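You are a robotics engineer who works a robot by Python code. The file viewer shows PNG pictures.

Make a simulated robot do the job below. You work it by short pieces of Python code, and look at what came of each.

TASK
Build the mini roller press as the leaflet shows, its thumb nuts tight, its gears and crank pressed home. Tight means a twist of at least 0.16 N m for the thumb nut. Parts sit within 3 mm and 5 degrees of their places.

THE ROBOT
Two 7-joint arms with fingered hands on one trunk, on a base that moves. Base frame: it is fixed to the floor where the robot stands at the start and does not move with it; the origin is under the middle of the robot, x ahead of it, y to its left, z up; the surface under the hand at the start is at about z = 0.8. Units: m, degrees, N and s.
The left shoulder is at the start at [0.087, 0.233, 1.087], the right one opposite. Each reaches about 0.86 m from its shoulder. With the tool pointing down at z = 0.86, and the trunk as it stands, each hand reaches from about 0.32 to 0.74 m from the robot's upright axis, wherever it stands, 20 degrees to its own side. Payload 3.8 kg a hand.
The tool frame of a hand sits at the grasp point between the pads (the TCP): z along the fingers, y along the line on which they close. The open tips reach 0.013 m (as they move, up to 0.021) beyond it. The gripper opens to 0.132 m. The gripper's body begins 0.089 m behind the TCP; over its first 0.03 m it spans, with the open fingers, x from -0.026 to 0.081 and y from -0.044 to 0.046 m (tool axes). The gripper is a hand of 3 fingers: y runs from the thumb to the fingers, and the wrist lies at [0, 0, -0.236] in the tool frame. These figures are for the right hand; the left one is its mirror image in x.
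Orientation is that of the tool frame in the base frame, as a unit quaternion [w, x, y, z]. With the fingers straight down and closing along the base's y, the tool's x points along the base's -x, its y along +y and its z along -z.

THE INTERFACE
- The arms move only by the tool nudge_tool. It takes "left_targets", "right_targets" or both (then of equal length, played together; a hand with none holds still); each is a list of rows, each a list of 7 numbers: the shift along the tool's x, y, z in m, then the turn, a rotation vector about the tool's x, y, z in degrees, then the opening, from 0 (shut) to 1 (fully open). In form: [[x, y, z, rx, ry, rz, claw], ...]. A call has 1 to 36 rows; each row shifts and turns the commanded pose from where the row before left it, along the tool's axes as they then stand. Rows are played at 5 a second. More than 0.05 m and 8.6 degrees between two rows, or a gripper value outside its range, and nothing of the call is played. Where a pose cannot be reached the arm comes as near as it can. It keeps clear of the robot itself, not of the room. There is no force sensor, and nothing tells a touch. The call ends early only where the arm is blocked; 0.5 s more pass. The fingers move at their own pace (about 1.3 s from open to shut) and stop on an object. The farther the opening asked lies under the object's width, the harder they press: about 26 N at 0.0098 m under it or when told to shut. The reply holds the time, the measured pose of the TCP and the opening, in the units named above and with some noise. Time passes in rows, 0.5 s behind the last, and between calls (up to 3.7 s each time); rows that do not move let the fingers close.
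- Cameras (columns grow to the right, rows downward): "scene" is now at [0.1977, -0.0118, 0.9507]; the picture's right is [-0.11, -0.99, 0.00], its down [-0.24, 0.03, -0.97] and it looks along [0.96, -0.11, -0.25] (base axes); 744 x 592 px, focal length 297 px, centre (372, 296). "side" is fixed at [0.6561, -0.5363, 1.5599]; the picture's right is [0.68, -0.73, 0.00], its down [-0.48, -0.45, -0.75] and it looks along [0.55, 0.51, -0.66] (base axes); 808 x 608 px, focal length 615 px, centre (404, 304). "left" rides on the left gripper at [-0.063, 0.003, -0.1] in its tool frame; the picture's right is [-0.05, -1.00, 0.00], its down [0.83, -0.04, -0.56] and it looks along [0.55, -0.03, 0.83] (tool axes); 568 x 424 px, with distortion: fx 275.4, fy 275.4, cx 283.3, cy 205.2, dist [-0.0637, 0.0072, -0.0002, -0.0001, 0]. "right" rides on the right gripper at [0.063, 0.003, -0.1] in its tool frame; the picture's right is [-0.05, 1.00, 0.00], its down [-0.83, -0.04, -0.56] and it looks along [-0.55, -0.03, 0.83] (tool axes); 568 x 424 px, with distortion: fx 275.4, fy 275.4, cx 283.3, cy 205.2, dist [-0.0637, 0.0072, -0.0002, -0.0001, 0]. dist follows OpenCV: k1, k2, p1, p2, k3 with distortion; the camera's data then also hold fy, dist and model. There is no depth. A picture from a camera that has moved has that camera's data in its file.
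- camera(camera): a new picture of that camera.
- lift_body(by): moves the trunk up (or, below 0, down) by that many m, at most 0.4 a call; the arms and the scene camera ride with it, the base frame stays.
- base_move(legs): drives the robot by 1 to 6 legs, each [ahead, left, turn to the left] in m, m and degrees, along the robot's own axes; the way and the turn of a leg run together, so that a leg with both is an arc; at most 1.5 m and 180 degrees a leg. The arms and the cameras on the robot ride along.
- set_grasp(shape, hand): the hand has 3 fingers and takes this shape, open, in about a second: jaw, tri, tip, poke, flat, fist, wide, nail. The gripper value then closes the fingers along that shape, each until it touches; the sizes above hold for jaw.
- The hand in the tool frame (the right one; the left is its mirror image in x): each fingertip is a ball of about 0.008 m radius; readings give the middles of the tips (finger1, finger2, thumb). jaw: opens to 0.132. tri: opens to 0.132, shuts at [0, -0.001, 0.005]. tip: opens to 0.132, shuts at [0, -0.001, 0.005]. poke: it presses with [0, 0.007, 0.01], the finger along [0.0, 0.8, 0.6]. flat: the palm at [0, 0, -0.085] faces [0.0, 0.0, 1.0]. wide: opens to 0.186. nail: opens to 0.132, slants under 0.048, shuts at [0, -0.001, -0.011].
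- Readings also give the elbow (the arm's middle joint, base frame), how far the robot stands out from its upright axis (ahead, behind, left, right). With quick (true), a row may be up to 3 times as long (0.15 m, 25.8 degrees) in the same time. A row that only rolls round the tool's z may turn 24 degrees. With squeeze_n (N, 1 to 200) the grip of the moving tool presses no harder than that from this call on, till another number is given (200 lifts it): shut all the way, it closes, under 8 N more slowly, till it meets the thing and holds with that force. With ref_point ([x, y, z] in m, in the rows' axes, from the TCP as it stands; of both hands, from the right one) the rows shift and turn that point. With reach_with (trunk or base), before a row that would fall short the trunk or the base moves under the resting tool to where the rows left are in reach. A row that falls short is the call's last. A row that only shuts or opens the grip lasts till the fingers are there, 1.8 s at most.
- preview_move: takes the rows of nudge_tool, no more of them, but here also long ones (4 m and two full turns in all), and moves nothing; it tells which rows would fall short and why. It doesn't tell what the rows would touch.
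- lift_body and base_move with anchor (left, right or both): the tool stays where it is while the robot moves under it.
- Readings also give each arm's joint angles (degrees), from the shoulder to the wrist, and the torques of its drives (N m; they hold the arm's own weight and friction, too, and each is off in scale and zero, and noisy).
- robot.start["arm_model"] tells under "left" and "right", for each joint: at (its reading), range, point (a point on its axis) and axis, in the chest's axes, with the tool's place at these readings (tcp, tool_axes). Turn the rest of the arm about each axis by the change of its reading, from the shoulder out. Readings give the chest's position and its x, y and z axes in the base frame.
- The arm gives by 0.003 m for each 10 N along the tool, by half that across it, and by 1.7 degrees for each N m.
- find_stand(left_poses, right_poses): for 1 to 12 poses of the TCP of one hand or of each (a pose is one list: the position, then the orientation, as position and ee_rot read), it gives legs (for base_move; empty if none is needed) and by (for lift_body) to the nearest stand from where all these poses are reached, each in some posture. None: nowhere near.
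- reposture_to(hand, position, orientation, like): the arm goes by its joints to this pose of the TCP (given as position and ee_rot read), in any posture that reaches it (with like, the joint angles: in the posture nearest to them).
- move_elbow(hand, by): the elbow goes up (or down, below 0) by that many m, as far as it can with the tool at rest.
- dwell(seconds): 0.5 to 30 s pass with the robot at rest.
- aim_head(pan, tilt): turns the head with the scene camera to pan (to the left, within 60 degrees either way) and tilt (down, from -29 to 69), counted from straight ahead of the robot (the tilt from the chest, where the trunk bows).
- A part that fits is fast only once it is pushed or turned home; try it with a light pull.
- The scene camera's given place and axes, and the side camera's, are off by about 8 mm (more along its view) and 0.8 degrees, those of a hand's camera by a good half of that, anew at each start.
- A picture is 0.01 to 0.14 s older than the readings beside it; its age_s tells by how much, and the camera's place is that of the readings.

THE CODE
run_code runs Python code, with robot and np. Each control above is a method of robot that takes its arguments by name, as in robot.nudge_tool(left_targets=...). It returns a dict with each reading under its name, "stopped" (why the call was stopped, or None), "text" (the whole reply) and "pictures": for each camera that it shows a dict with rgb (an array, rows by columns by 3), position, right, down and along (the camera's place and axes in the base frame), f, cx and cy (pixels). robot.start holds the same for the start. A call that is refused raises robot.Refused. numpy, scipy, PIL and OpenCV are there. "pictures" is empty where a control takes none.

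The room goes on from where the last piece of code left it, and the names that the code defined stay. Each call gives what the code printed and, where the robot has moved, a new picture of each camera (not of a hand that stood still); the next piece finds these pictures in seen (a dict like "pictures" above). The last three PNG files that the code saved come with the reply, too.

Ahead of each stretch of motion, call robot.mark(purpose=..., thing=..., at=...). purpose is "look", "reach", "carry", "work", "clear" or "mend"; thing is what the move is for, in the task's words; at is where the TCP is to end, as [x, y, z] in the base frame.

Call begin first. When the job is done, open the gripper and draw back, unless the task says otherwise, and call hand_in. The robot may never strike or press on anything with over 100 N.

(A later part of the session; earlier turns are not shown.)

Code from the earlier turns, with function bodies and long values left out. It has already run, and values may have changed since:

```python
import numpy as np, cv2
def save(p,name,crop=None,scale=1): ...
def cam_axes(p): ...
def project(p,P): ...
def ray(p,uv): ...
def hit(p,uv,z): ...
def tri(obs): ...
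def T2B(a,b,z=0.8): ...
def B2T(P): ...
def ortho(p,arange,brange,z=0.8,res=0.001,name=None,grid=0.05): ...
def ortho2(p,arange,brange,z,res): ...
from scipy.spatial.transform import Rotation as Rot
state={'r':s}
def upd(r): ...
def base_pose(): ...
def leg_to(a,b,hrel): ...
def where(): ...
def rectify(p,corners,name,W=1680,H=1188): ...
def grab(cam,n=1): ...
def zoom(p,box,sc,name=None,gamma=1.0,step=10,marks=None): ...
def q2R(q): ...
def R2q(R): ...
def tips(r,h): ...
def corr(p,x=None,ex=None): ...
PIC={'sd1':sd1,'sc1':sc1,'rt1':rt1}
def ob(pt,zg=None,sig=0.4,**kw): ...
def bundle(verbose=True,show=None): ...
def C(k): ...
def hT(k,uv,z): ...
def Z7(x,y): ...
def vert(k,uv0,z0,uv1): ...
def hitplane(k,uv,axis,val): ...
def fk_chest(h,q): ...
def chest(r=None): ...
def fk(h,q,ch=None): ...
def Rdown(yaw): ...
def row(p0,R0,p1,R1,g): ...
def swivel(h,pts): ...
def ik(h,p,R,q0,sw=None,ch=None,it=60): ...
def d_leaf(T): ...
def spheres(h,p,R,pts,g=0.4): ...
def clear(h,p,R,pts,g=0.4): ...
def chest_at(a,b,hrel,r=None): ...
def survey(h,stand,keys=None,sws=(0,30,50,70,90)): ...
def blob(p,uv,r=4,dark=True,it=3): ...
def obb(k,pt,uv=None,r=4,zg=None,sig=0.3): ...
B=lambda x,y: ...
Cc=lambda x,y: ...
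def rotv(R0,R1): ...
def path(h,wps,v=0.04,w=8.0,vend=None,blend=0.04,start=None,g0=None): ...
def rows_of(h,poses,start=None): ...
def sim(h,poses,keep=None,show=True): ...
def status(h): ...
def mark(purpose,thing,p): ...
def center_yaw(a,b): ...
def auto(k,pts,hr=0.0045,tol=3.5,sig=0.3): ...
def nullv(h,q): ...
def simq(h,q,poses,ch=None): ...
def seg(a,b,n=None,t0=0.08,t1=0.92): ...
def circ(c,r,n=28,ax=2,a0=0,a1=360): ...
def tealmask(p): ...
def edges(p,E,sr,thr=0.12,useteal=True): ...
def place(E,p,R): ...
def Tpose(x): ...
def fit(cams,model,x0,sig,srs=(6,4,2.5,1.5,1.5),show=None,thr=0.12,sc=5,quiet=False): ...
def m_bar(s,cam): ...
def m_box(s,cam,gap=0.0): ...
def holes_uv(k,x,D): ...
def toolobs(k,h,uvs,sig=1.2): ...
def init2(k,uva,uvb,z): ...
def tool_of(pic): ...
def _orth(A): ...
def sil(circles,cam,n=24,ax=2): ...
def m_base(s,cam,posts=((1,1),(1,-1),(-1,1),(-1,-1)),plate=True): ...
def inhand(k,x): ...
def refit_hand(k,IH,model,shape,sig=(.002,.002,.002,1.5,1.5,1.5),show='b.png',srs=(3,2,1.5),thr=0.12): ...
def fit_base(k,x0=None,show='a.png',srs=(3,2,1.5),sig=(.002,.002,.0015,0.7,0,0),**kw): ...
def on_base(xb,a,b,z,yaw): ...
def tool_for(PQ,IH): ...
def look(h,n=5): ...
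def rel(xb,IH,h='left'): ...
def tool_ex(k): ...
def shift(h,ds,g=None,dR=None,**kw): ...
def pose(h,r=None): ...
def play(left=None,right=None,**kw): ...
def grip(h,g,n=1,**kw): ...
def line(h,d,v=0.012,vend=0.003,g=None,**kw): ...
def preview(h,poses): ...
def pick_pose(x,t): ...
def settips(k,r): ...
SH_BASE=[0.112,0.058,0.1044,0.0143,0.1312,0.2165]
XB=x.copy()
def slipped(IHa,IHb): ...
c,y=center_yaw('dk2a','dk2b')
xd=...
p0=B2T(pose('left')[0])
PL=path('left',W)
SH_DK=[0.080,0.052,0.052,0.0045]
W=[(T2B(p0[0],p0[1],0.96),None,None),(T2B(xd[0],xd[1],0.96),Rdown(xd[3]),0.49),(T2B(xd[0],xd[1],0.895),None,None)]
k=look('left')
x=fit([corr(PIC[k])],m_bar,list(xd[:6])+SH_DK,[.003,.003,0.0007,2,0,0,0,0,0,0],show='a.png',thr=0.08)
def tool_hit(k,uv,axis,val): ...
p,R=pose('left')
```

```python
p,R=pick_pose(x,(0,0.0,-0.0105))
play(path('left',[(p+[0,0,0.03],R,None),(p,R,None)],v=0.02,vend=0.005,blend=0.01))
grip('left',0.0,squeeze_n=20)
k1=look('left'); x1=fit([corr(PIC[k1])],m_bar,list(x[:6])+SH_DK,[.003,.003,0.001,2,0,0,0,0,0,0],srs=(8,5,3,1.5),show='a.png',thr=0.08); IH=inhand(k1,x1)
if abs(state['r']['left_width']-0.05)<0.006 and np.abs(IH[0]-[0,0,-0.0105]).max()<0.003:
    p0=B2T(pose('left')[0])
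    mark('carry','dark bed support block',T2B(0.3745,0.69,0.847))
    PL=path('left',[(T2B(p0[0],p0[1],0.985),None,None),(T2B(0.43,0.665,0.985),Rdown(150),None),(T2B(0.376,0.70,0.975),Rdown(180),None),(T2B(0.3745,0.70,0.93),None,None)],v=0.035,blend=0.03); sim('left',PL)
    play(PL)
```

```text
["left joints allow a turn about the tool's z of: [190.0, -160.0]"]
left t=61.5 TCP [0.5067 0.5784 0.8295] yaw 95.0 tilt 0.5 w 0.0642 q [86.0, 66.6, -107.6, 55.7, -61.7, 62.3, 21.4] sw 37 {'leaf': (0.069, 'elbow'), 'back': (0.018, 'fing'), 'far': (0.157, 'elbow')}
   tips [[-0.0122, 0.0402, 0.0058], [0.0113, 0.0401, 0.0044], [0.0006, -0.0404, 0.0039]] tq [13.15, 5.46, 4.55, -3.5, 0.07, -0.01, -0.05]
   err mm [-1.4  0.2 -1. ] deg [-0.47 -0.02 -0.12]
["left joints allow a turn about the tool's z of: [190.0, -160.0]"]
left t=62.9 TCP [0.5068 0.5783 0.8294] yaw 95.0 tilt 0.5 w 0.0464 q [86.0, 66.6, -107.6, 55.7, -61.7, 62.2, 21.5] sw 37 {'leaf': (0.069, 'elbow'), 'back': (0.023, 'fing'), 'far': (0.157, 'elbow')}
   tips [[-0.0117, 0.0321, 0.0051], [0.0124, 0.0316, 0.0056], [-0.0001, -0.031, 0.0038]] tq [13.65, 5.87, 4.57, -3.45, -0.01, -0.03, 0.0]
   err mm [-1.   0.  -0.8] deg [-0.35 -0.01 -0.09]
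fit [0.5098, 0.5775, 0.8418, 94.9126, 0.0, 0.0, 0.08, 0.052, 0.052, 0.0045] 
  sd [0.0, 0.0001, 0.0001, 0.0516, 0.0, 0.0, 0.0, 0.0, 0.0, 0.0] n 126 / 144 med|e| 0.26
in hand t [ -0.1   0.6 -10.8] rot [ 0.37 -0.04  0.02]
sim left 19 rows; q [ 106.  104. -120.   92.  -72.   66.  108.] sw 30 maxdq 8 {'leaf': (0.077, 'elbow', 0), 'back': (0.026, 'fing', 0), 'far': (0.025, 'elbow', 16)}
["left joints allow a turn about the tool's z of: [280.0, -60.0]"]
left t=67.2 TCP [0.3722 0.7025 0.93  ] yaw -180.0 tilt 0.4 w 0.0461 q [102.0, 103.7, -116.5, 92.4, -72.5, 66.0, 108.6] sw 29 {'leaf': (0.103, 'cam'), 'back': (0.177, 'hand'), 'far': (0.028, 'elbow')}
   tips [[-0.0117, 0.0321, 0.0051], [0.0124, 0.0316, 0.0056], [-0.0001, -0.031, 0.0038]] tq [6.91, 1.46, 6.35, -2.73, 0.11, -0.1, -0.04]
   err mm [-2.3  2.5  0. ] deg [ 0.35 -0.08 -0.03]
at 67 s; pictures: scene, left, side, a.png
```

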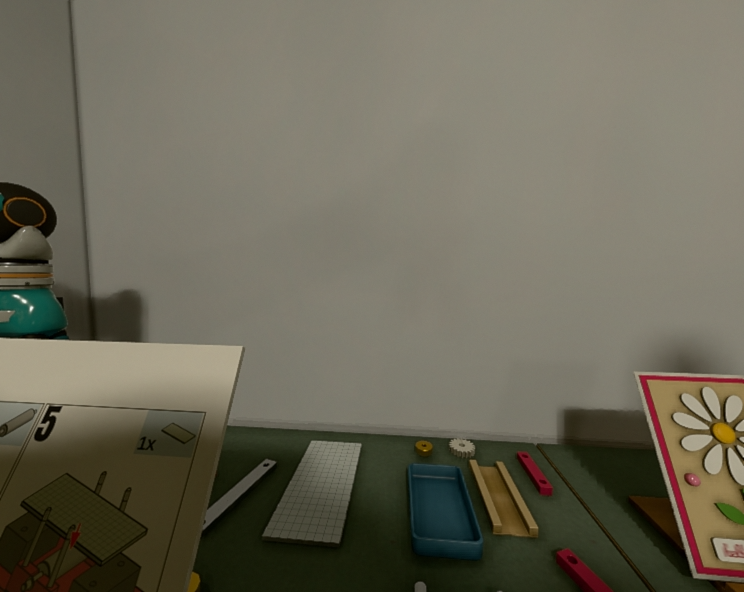

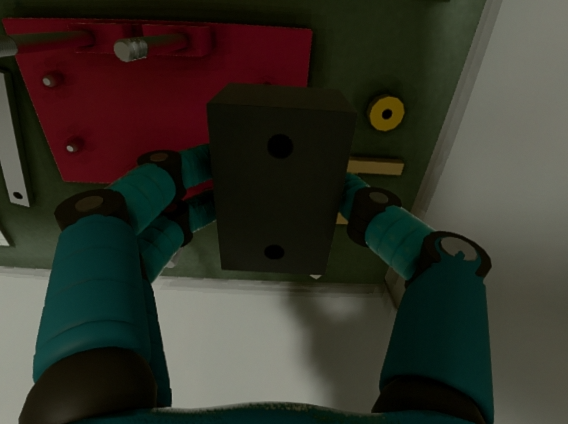

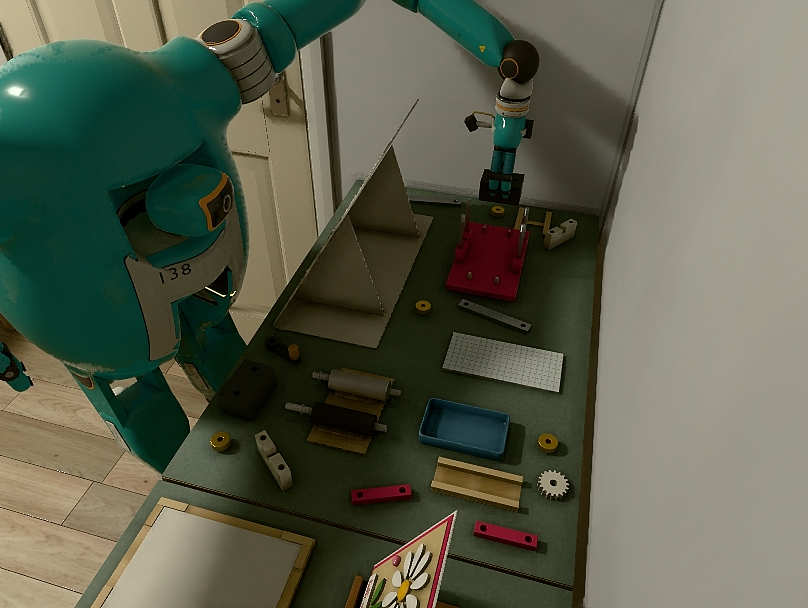

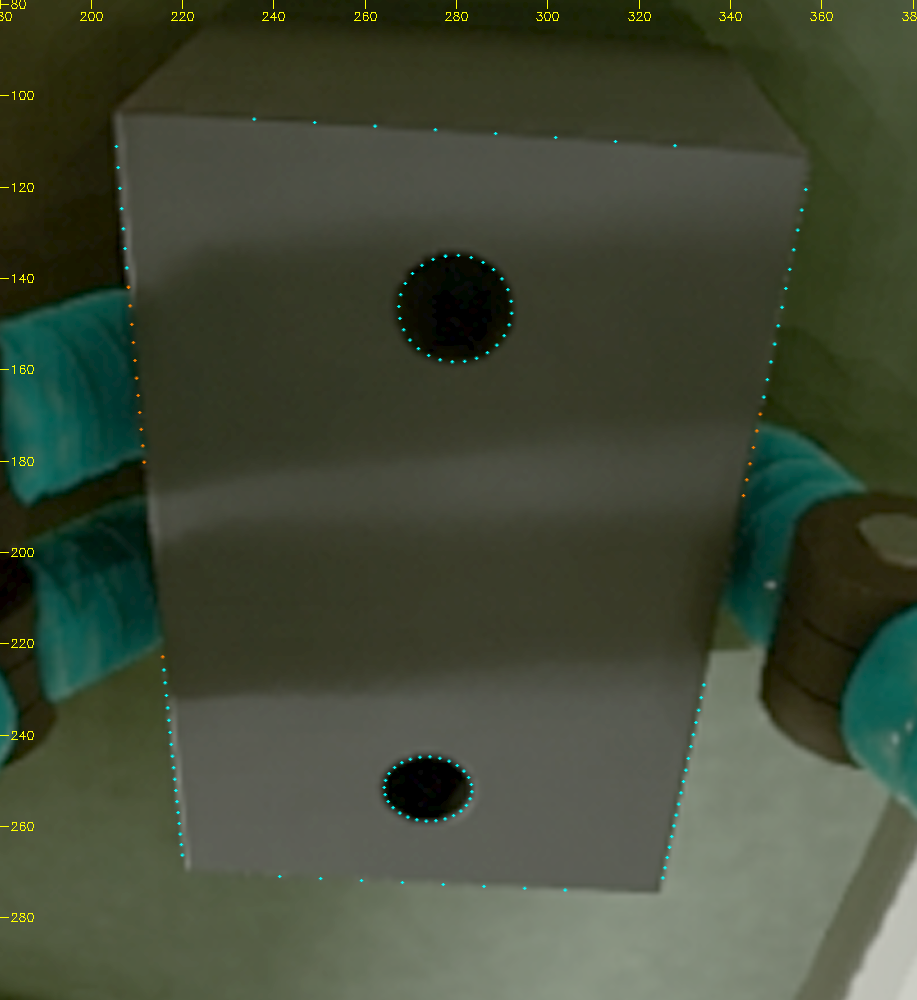

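```python
k=look('left',6); print(k,B2T(pose('left')[0]).round(4))
IH2,_=refit_hand(k,IH,m_bar,SH_DK,sig=(.002,.002,.002,1.5,1,1),show=None,thr=0.08); slipped(IH,IH2)
def m_base2(s,cam,posts=((-1,1),),pegs=((1,-1),(-1,-1))):
    E=[m_base(s,cam,posts=posts)]; Pa,Pb,Hg,rt=s[6:10]
    for sa,sb in pegs: E.append(circ((sa*Pa/2,sb*Pb/2,Hg),rt,20))
    return np.vstack(E)
x=fit([corr(PIC[k])],m_base2,list(XB[:6])+SH_BASE+[0.052,0.16,0.012,0.002],[.003,.003,.001,0.3,0,0,0,0,0,0,.001,.002,.0,.002,.001,.0005],srs=(5,3,2,1.5),show='a.png')
zoom(PIC[k],(20,55,110,170),9,'b.png',0.6,step=5);
```

```text
lt22 [0.3731 0.7009 0.9311]
fit [0.373, 0.7003, 0.9414, 180.0767, 0.6446, -1.5646, 0.08, 0.052, 0.052, 0.0045] 
  sd [0.0001, 0.0, 0.0001, 0.0581, 0.1174, 0.3792, 0.0, 0.0, 0.0, 0.0] n 133 / 144 med|e| 0.27
in hand t [ -0.1   0.5 -10.3] rot [ 1.18  0.7  -0.11]
slip mm 0.5 deg 1.1
fit [0.3755, 0.6099, 0.8165, -0.1654, 0.0, 0.0, 0.112, 0.058, 0.1044, 0.0143, 0.1329, 0.2181, 0.052, 0.1606, 0.0123, 0.0026] 
  sd [0.0001, 0.0003, 0.0006, 0.0457, 0.0, 0.0, 0.0, 0.0, 0.0, 0.0, 0.0002, 0.0005, 0.0, 0.0007, 0.0005, 0.0001] n 115 / 144 med|e| 0.11
at 67 s; pictures: a.png, b.png
```

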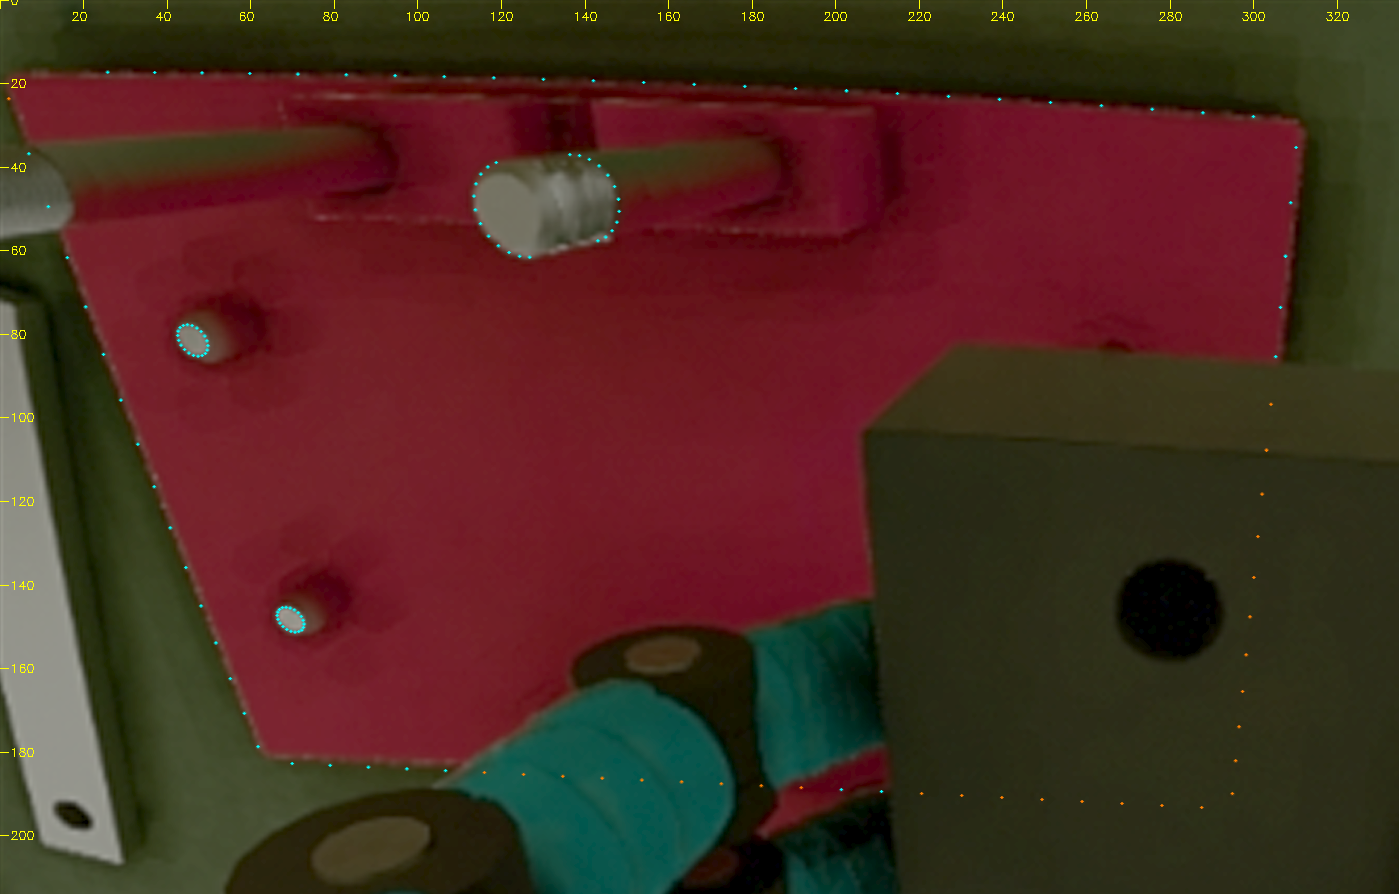

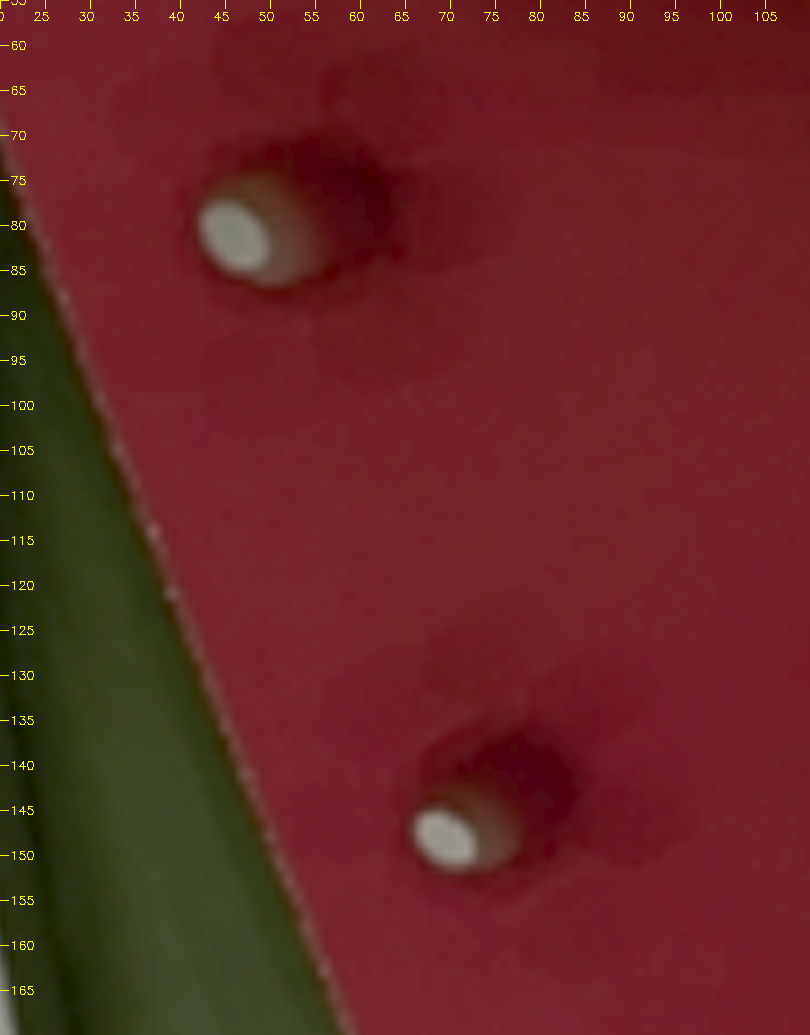

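```python
SH_BASE=[0.112,0.058,0.1044,0.0143,0.1325,0.218]; xb=x
def avgIH(a,b): return (0.5*(a[0]+b[0]),a[1]@Rot.from_rotvec(0.5*rotv(a[1],b[1])).as_matrix())
IH=avgIH(IH,IH2); HD=0.0405
p,R=tool_for(on_base(xb,0,0.0801,0.012+0.003+HD,180),IH)
play(path('left',[(p+[0,0,0.03],R,None),(p,R,None)],v=0.018,vend=0.003,blend=0.015))
k=look('left',6)
xb=fit([corr(PIC[k])],lambda s_,c_:m_base2(s_,c_),list(xb[:6])+SH_BASE+[0.052,0.1603,0.012,0.0026],[.003,.003,.001,0.2,0,0]+[0]*10,srs=(6,4,2,1.5),show='a.png'); rel(xb,IH);
```

```text
["left joints allow a turn about the tool's z of: [280.0, -70.0]"]
left t=68.7 TCP [0.375  0.6903 0.8596] yaw 180.0 tilt 0.9 w 0.0461 q [92.7, 97.3, -118.4, 90.1, -69.5, 53.7, 108.1] sw 39 {'leaf': (0.082, 'fore'), 'back': (0.174, 'hand'), 'far': (0.041, 'elbow')}
   tips [[-0.0117, 0.0321, 0.0051], [0.0124, 0.0316, 0.0056], [-0.0001, -0.031, 0.0038]] tq [7.96, 3.26, 5.55, -2.44, -0.02, -0.09, 0.01]
   err mm [-0.8 -0.1 -1.8] deg [-0.11  0.2  -0.17]
fit [0.3755, 0.6097, 0.8169, -0.2021, 0.0, 0.0, 0.112, 0.058, 0.1044, 0.0143, 0.1325, 0.218, 0.052, 0.1603, 0.012, 0.0026] 
  sd [0.0, 0.0001, 0.0001, 0.0366, 0.0, 0.0, 0.0, 0.0, 0.0, 0.0, 0.0, 0.0, 0.0, 0.0, 0.0, 0.0] n 61 / 144 med|e| 0.26
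part on base mm [-0.5  79.53 53.65] yaw,pitch,roll [-1.7971e+02  4.9000e-01  1.3000e-01]
at 69 s; pictures: scene, left, side, a.png
```

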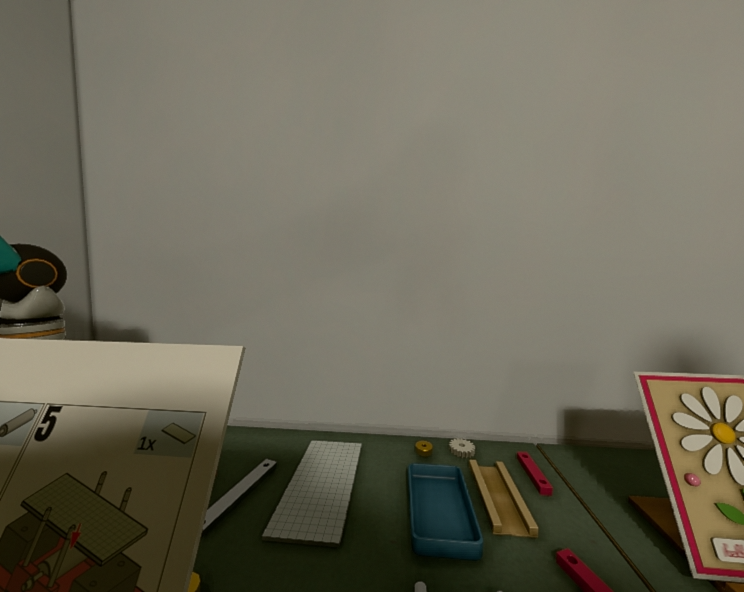

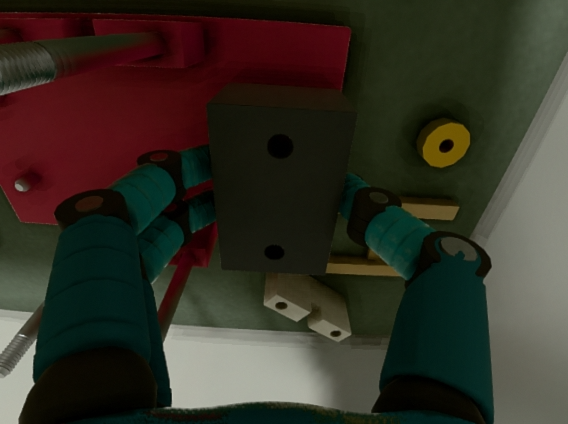

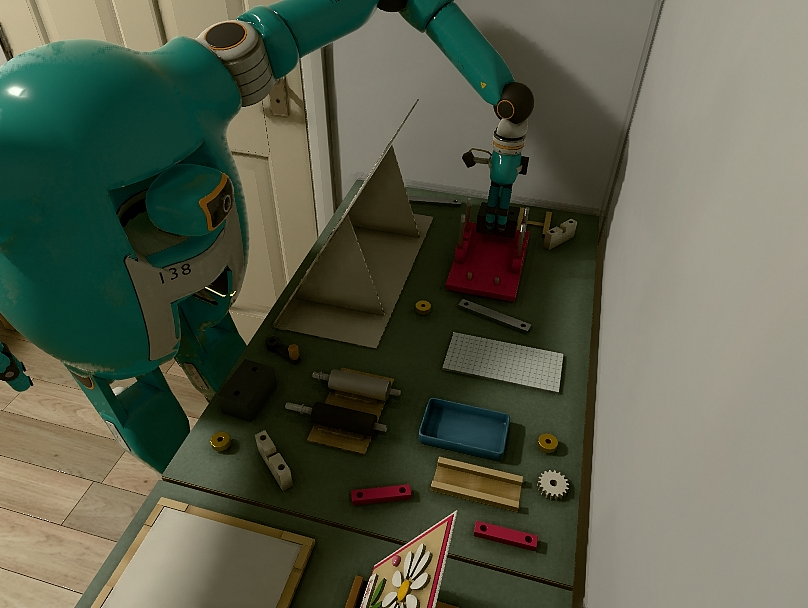

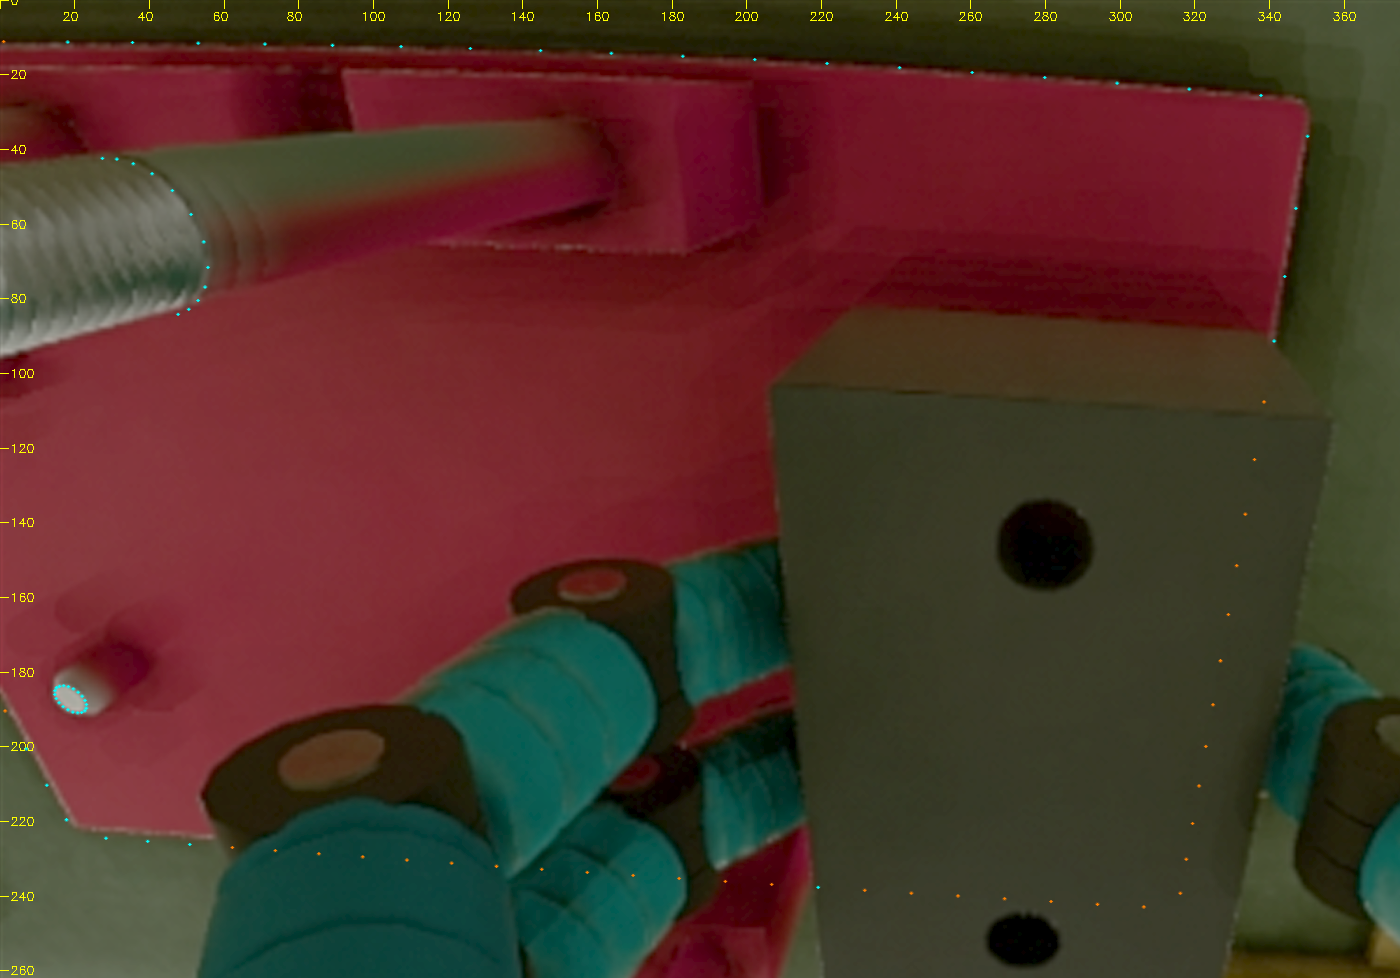

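```python
shift('left',[(0.0003,0.0005,-0.001),(0,0,-0.002),(0,0,-0.003),(0,0,-0.003),(0,0,-0.003),(0,0,-0.0015)])
k=look('left',6); IH2,_=refit_hand(k,IH,m_bar,SH_DK,sig=(.002,.002,.002,1.5,1,1),show=None,thr=0.08); slipped(IH,IH2)
xb=fit([corr(PIC[k])],lambda s_,c_:m_base2(s_,c_),list(xb[:6])+SH_BASE+[0.052,0.1603,0.012,0.0026],[.003,.003,.001,0.2,0,0]+[0]*10,srs=(6,4,2,1.5)); rel(xb,IH2);
auto(k,['wh2a','wh2b','nut4'],tol=8)
```

```text
["left joints allow a turn about the tool's z of: [280.0, -70.0]"]
left t=70.1 TCP [0.3746 0.69   0.8464] yaw 180.0 tilt 0.9 w 0.0461 q [90.8, 95.8, -118.6, 89.2, -68.9, 51.7, 107.8] sw 41 {'leaf': (0.076, 'fore'), 'back': (0.174, 'hand'), 'far': (0.044, 'elbow')}
   tips [[-0.0117, 0.0321, 0.0051], [0.0124, 0.0316, 0.0056], [-0.0001, -0.031, 0.0038]] tq [8.18, 3.8, 5.37, -2.71, 0.03, -0.09, 0.0]
   err mm [-1.1 -0.1 -0. ] deg [ 0.02 -0.29  0.07]
fit [0.3766, 0.6897, 0.8587, -179.6873, 0.5507, 0.0553, 0.08, 0.052, 0.052, 0.0045] 
  sd [0.0001, 0.0, 0.0001, 0.0581, 0.1342, 0.368, 0.0, 0.0, 0.0, 0.0] n 128 / 144 med|e| 0.33
in hand t [ -0.2   0.6 -10.8] rot [ 0.83  0.54 -0.26]
slip mm 0.2 deg 0.3
fit [0.376, 0.6112, 0.8155, 0.0153, 0.0, 0.0, 0.112, 0.058, 0.1044, 0.0143, 0.1325, 0.218, 0.052, 0.1603, 0.012, 0.0026] 
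  sd [0.0, 0.0001, 0.0001, 0.0551, 0.0, 0.0, 0.0, 0.0, 0.0, 0.0, 0.0, 0.0, 0.0, 0.0, 0.0, 0.0] n 50 / 144 med|e| 0.27
part on base mm [ 0.56 78.56 43.29] yaw,pitch,roll [-1.797e+02  5.500e-01  6.000e-02]
lt24 {'wh2a': [-1.3, 2.6], 'wh2b': [-0.8, 2.4], 'nut4': [-1.1, 1.9]}
at 70 s; pictures: scene, left, side
```

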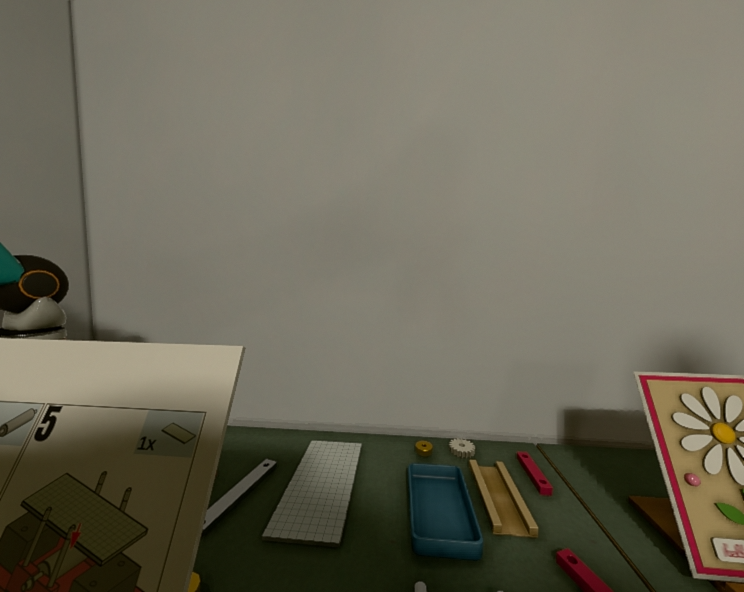

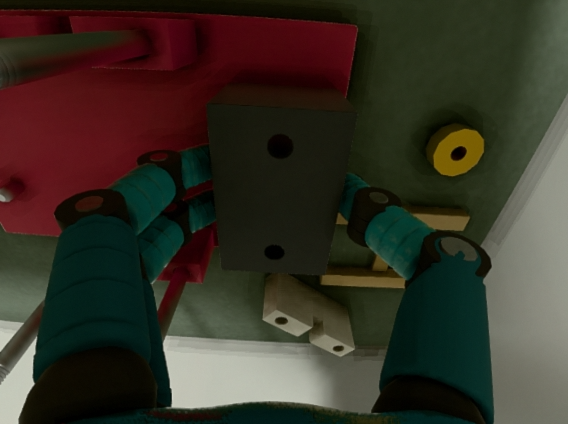

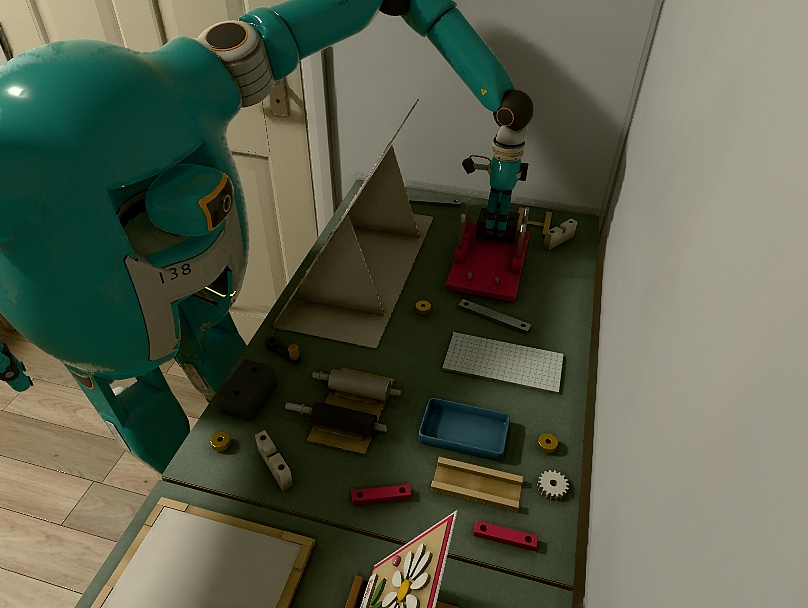

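```python
def virt(poses,stand):
    """poses as they would look from the present stand if the robot stood at 'stand'"""
    xy,h=base_pose(); Rz=Rot.from_euler('z',h-(stand[2]-62.8),degrees=True).as_matrix(); o=T2B(stand[0],stand[1],0.); c=np.r_[xy,0]
    return [(c+Rz@(p-o),Rz@R,g) for p,R,g in poses]
def unvirt(p,R,stand):
    xy,h=base_pose(); Rz=Rot.from_euler('z',(stand[2]-62.8)-h,degrees=True).as_matrix(); return T2B(stand[0],stand[1],0.)+Rz@(p-np.r_[xy,0]),Rz@R
c,y=center_yaw('dk1a','dk1b'); print(c,y); where()
p0=B2T(pose('left')[0]); xy,h=base_pose(); b0=B2T(np.r_[xy,0]); hr=h+62.8
for back in(0.07,0.09):
    d=back*np.array([np.cos(np.radians(hr)),np.sin(np.radians(hr))]); st=(b0[0]-d[0],b0[1]-d[1],hr); print(back,np.round(st,3))
    A_=path('left',[(T2B(p0[0],p0[1],0.965),None,0.5),(T2B(0.34,0.36,0.975),Rdown(140),None),(T2B(0.27,0.17,0.96),Rdown(100),None),(T2B(c[0]+d[0],c[1]+d[1],0.92),Rdown(y),None)],g0=0.5); q,_=sim('left',A_)
    s0=unvirt(A_[-1][0],A_[-1][1],st)
    B_=path('left',[(T2B(c[0],c[1],0.83),None,None),(T2B(c[0],c[1],0.90),None,None),(T2B(0.29,0.18,0.95),Rdown(130),None),(T2B(0.375,0.50,0.93),Rdown(180),None),(T2B(0.375,0.53,0.846),None,None)],start=s0,g0=0.5)
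    simq('left',q,B_,chest_at(*st))
    preview('left',(A_+virt(B_,st))[1::2])
```

```text
[0.07066054 0.15862576 0.84093346] 85.08362713307694
base a,b,hrel [-0.149  0.271] -17.3
0.07 [ -0.216   0.291 -17.3  ]
sim left 22 rows; q [113.  28. -97. 112. -82.  64. 115.] sw 26 maxdq 7 {'leaf': (0.063, 'cam', 14), 'back': (0.172, 'hand', 0), 'far': (0.029, 'elbow', 2)}
  q [  94.   73. -112.   83.  -72.   57.  129.] sw 35 maxdq 7 {'leaf': (0.056, 'cam', 11), 'back': (0.174, 'hand', 19), 'far': (0.117, 'elbow', 19)}
preview: every row is in reach
0.09 [ -0.235   0.297 -17.3  ]
sim left 22 rows; q [112.  29. -97. 109. -81.  65. 111.] sw 26 maxdq 6 {'leaf': (0.064, 'cam', 15), 'back': (0.172, 'hand', 0), 'far': (0.029, 'elbow', 3)}
  q [  92.   70. -110.   77.  -70.   58.  127.] sw 35 maxdq 7 {'leaf': (0.056, 'cam', 11), 'back': (0.174, 'hand', 19), 'far': (0.125, 'elbow', 19)}
preview: every row is in reach
at 70 s; pictures: scene, side
```

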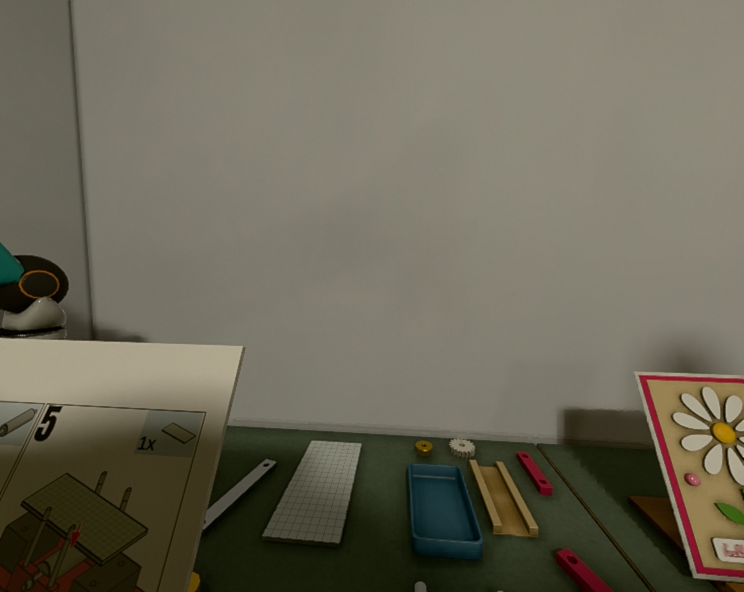

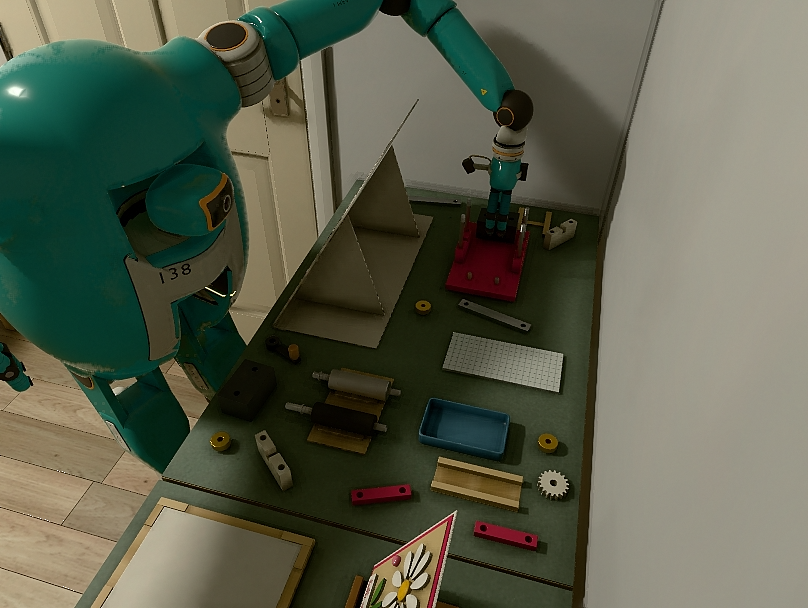

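```python
A0=path('left',[(T2B(p0[0],p0[1],0.965),None,0.5),(T2B(0.34,0.36,0.975),Rdown(140),None),(T2B(0.25,0.17,0.96),Rdown(100),None),(T2B(c[0],c[1],0.90),Rdown(y),None),(T2B(c[0],c[1],0.83),None,None)],g0=0.5)
ok0=preview('left',A0)
mark('clear','dark bed support block',T2B(p0[0],p0[1],0.965))
grip('left',0.49)
k=look('left'); IH2,_=refit_hand(k,IH,m_bar,SH_DK,sig=(.002,.002,.002,1.5,1,1),show=None,thr=0.08,srs=(6,3,2,1.5))
back=0.075; d=back*np.array([np.cos(np.radians(hr)),np.sin(np.radians(hr))])
mark('reach','second dark bed support block',T2B(c[0],c[1],0.83))
p0=B2T(pose('left')[0])
A_=path('left',[(T2B(p0[0],p0[1],0.97),None,None),(T2B(0.34,0.36,0.975),Rdown(140),None),(T2B(0.27,0.17,0.96),Rdown(100),None),(T2B(c[0]+d[0],c[1]+d[1],0.915),Rdown(y),0.52)],blend=0.03)
play(A_);
```

```text
preview: every row is in reach
["left joints allow a turn about the tool's z of: [280.0, -70.0]"]
left t=71.3 TCP [0.3746 0.6899 0.8464] yaw 180.0 tilt 0.9 w 0.0645 q [90.8, 95.8, -118.6, 89.2, -68.9, 51.7, 107.8] sw 41 {'leaf': (0.076, 'fore'), 'back': (0.174, 'hand'), 'far': (0.044, 'elbow')}
   tips [[-0.0114, 0.04, 0.0047], [0.0116, 0.0401, 0.0049], [-0.0007, -0.0417, 0.0044]] tq [8.21, 3.97, 5.25, -2.4, 0.02, -0.05, 0.0]
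   err mm [-2.2 -0.3 -1.6] deg [ 0.   -0.15  0.08]
fit [0.3767, 0.69, 0.8583, -179.843, -0.1247, -0.1183, 0.08, 0.052, 0.052, 0.0045] 
  sd [0.0001, 0.0, 0.0001, 0.065, 0.127, 0.3995, 0.0, 0.0, 0.0, 0.0] n 144 / 144 med|e| 0.37
in hand t [ -0.    0.2 -10.3] rot [ 1.   -0.15 -0.13]
["left joints allow a turn about the tool's z of: [280.0, -150.0]"]
left t=76.1 TCP [0.1376 0.1378 0.9157] yaw 85.1 tilt 0.4 w 0.0675 q [114.4, 28.2, -98.3, 112.5, -81.5, 62.7, 115.6] sw 27 {'leaf': (0.09, 'cam'), 'back': (0.271, 'elbow'), 'far': (0.256, 'upper')}
   tips [[-0.0123, 0.042, 0.0044], [0.0116, 0.0414, 0.0053], [-0.0006, -0.0429, 0.0038]] tq [12.35, 3.89, 6.54, -1.91, 0.1, 0.04, -0.06]
   err mm [-4.6  1.5  0.7] deg [-0.18  0.32  0.02]
at 76 s; pictures: scene, left, side
```

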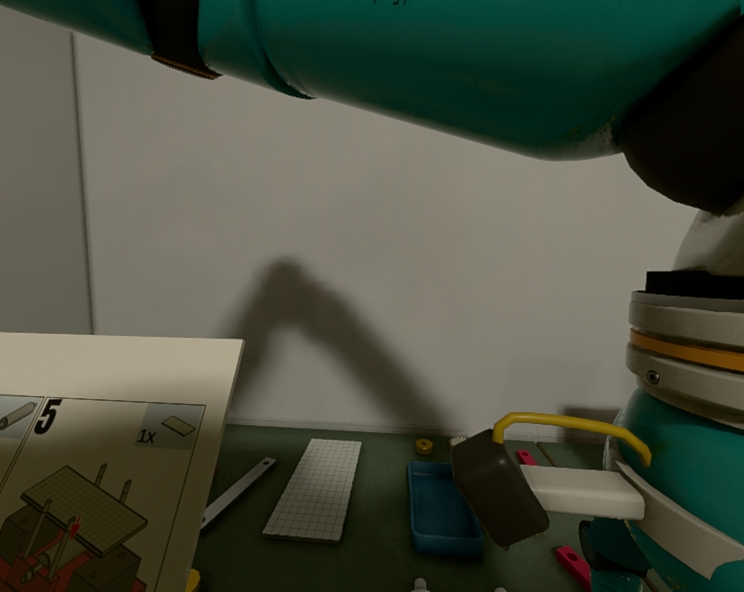

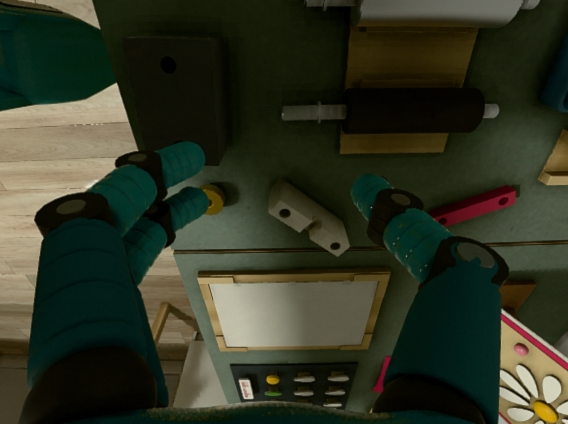

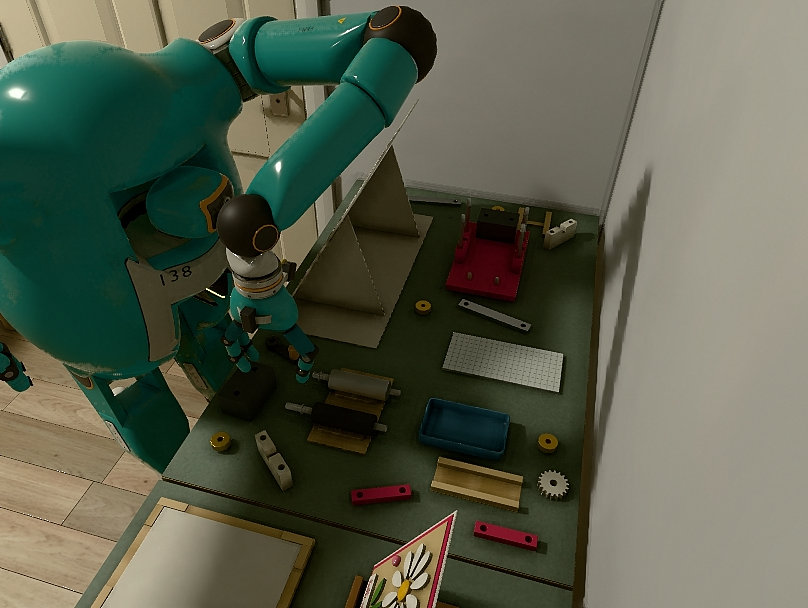

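```python
k=look('left',6); KR=k; print('head cam',B2T(np.array(seen['scene']['position'])).round(3), 'wrist at block',np.round([c[0],c[1],0.83+0.236],3))
auto(k,['dk1b','wh1a','wh1b','cap1b','nut1'],tol=6)
def m_roll(s,cam):
    # origin: middle of the drum, x toward the long end
    R_,Ld,rs,Ls,Lc,rl,Ll=s[:7]; E=[]
    n=np.cross([1,0,0],cam); n/=np.linalg.norm(n); v=cam*[0,1,1]; dist=np.linalg.norm(v); v=v/dist
    def side(r,x0,x1,m):
        k_=r/dist; return [seg(np.array([x0,0,0])+r*(sg*n*np.sqrt(1-k_*k_)+v*k_),np.array([x1,0,0])+r*(sg*n*np.sqrt(1-k_*k_)+v*k_),m) for sg in(1,-1)]
    E+=side(R_,-Ld/2,Ld/2,24)+side(rs,-Ls,-Ld/2-0.006,5)+side(rs,Ld/2+0.006,Lc-0.002,5)+side(rl,Lc+0.002,Ll-0.002,5)
    a=np.degrees(np.arctan2(v[2],v[1]))
    for x_,r,sg in((-Ld/2,R_,-1),(Ld/2,R_,1),(-Ls,rs,-1),(Ll,rl-0.001,1)):
        aa=a if sg*(cam[0]-x_)<0 else a+180
        E.append(circ((x_,0,0),r,10,0,aa-70,aa+70))
    return np.vstack(E)
zoom(PIC[k],(270,0,560,170),5,'b.png',0.55)
for uv in[(283,113),(319,112),(344,110),(487,110),(499,110),(308,2),(326,2),(357,8),(522,10),(540,3)]: print(uv,hT(k,uv,0.8215))
```

```text
head cam [0.057 0.245 1.097] wrist at block [0.071 0.159 1.066]
lt26 {'dk1b': [0.0, -1.5], 'wh1a': [0.8, -1.3], 'wh1b': [0.8, -1.1], 'cap1b': [0.9, -1.5], 'nut1': [-0.8, -0.7]}
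(283, 113) [0.1411 0.1488 0.8215]
(319, 112) [0.1669 0.1489 0.8215]
(344, 110) [0.1847 0.15   0.8215]
(487, 110) [0.2906 0.1494 0.8215]
(499, 110) [0.2999 0.1495 0.8215]
(308, 2) [0.1578 0.215  0.8215]
(326, 2) [0.1686 0.2148 0.8215]
(357, 8) [0.1875 0.2115 0.8215]
(522, 10) [0.2918 0.212  0.8215]
(540, 3) [0.3021 0.216  0.8215]
at 76 s; pictures: b.png
```

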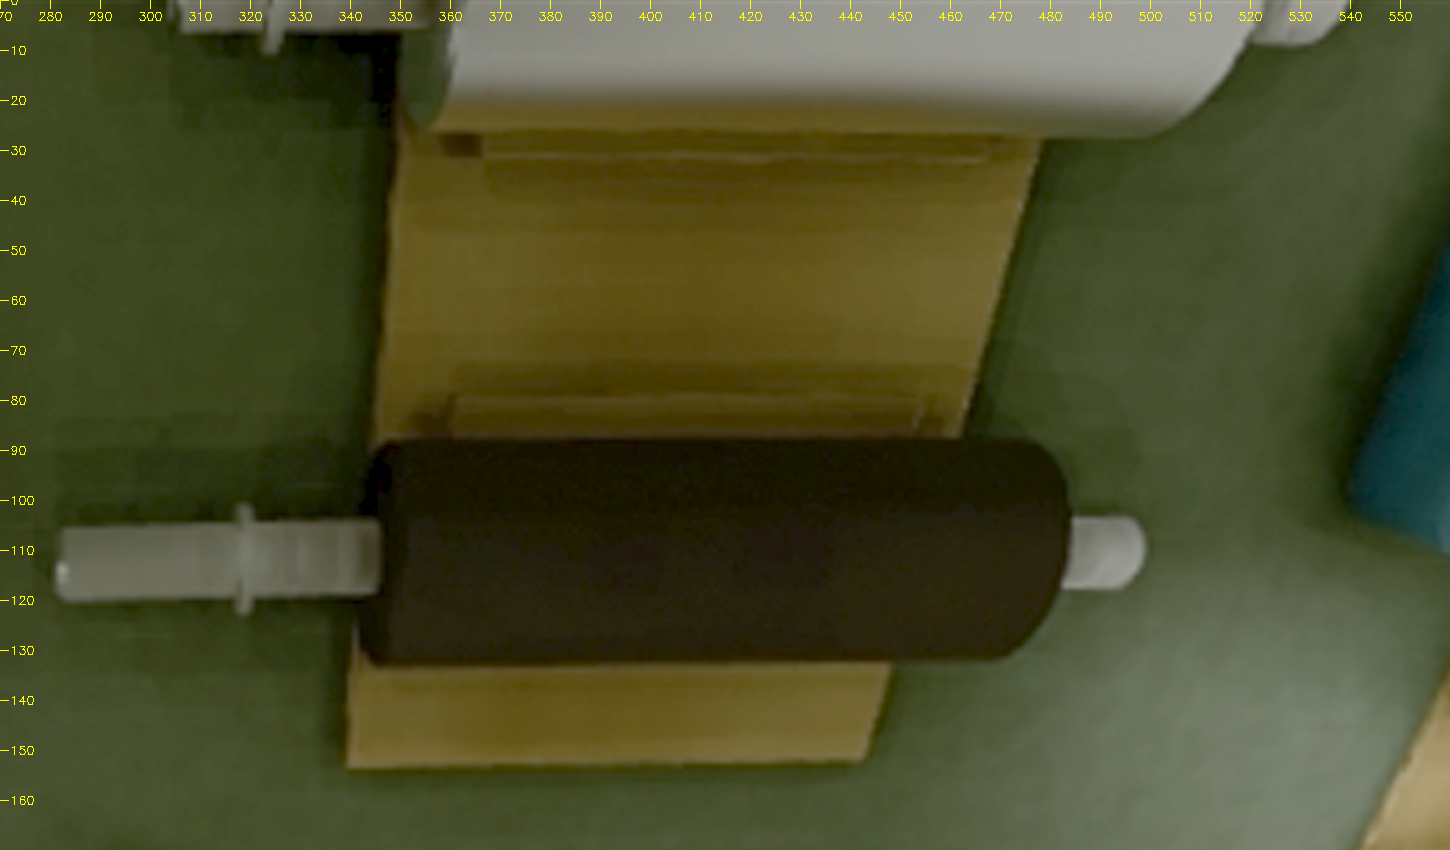

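```python
xr=fit([corr(PIC[KR])],m_roll,[0.2325,0.1495,0.8215,180,0,0,0.016,0.094,0.0052,0.066,0.066,0.0052,0.092],[.003,.002,.001,2,0,0,.001,.003,.001,.003,0,.001,.003],srs=(8,5,3,1.5),show='a.png')
r=upd(robot.base_move(legs=[[-0.075,0,0]])); where(); status('left')
k=look('left')
x=fit([corr(PIC[k])],m_bar,[c[0],c[1],0.8409,y,0,0]+SH_DK,[.003,.003,0.0007,2,0,0,0,0,0,0],show='b.png',thr=0.06); inhand(k,x)
```

```text
fit [0.2316, 0.149, 0.8213, 180.0385, 0.0, 0.0, 0.0157, 0.0915, 0.0051, 0.0644, 0.066, 0.0051, 0.0916] 
  sd [0.0004, 0.0003, 0.001, 0.0439, 0.0, 0.0, 0.0001, 0.0005, 0.0001, 0.0004, 0.0, 0.0001, 0.0005] n 117 / 118 med|e| 0.09
base a,b,hrel [-0.219  0.293] -17.3
left t=77.8 TCP [0.0685 0.1595 0.9148] yaw 85.1 tilt 0.4 w 0.0675 q [114.4, 28.3, -98.2, 112.4, -81.4, 62.7, 115.4] sw 27 {'leaf': (0.094, 'cam'), 'back': (0.34, 'elbow'), 'far': (0.234, 'upper')}
   tips [[-0.0123, 0.042, 0.0044], [0.0116, 0.0414, 0.0053], [-0.0006, -0.0429, 0.0038]] tq [13.01, 4.38, 6.33, -1.58, 0.08, 0.02, -0.01]
fit [0.071, 0.1568, 0.8412, 85.2793, 0.0, 0.0, 0.08, 0.052, 0.052, 0.0045] 
  sd [0.0, 0.0001, 0.0002, 0.0897, 0.0, 0.0, 0.0, 0.0, 0.0, 0.0] n 144 / 144 med|e| 0.29
in hand t [ 0.8 -2.4 73.7] rot [ 0.28 -0.26 -0.24]
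at 78 s; pictures: scene, right, left, side, a.png, b.png
```

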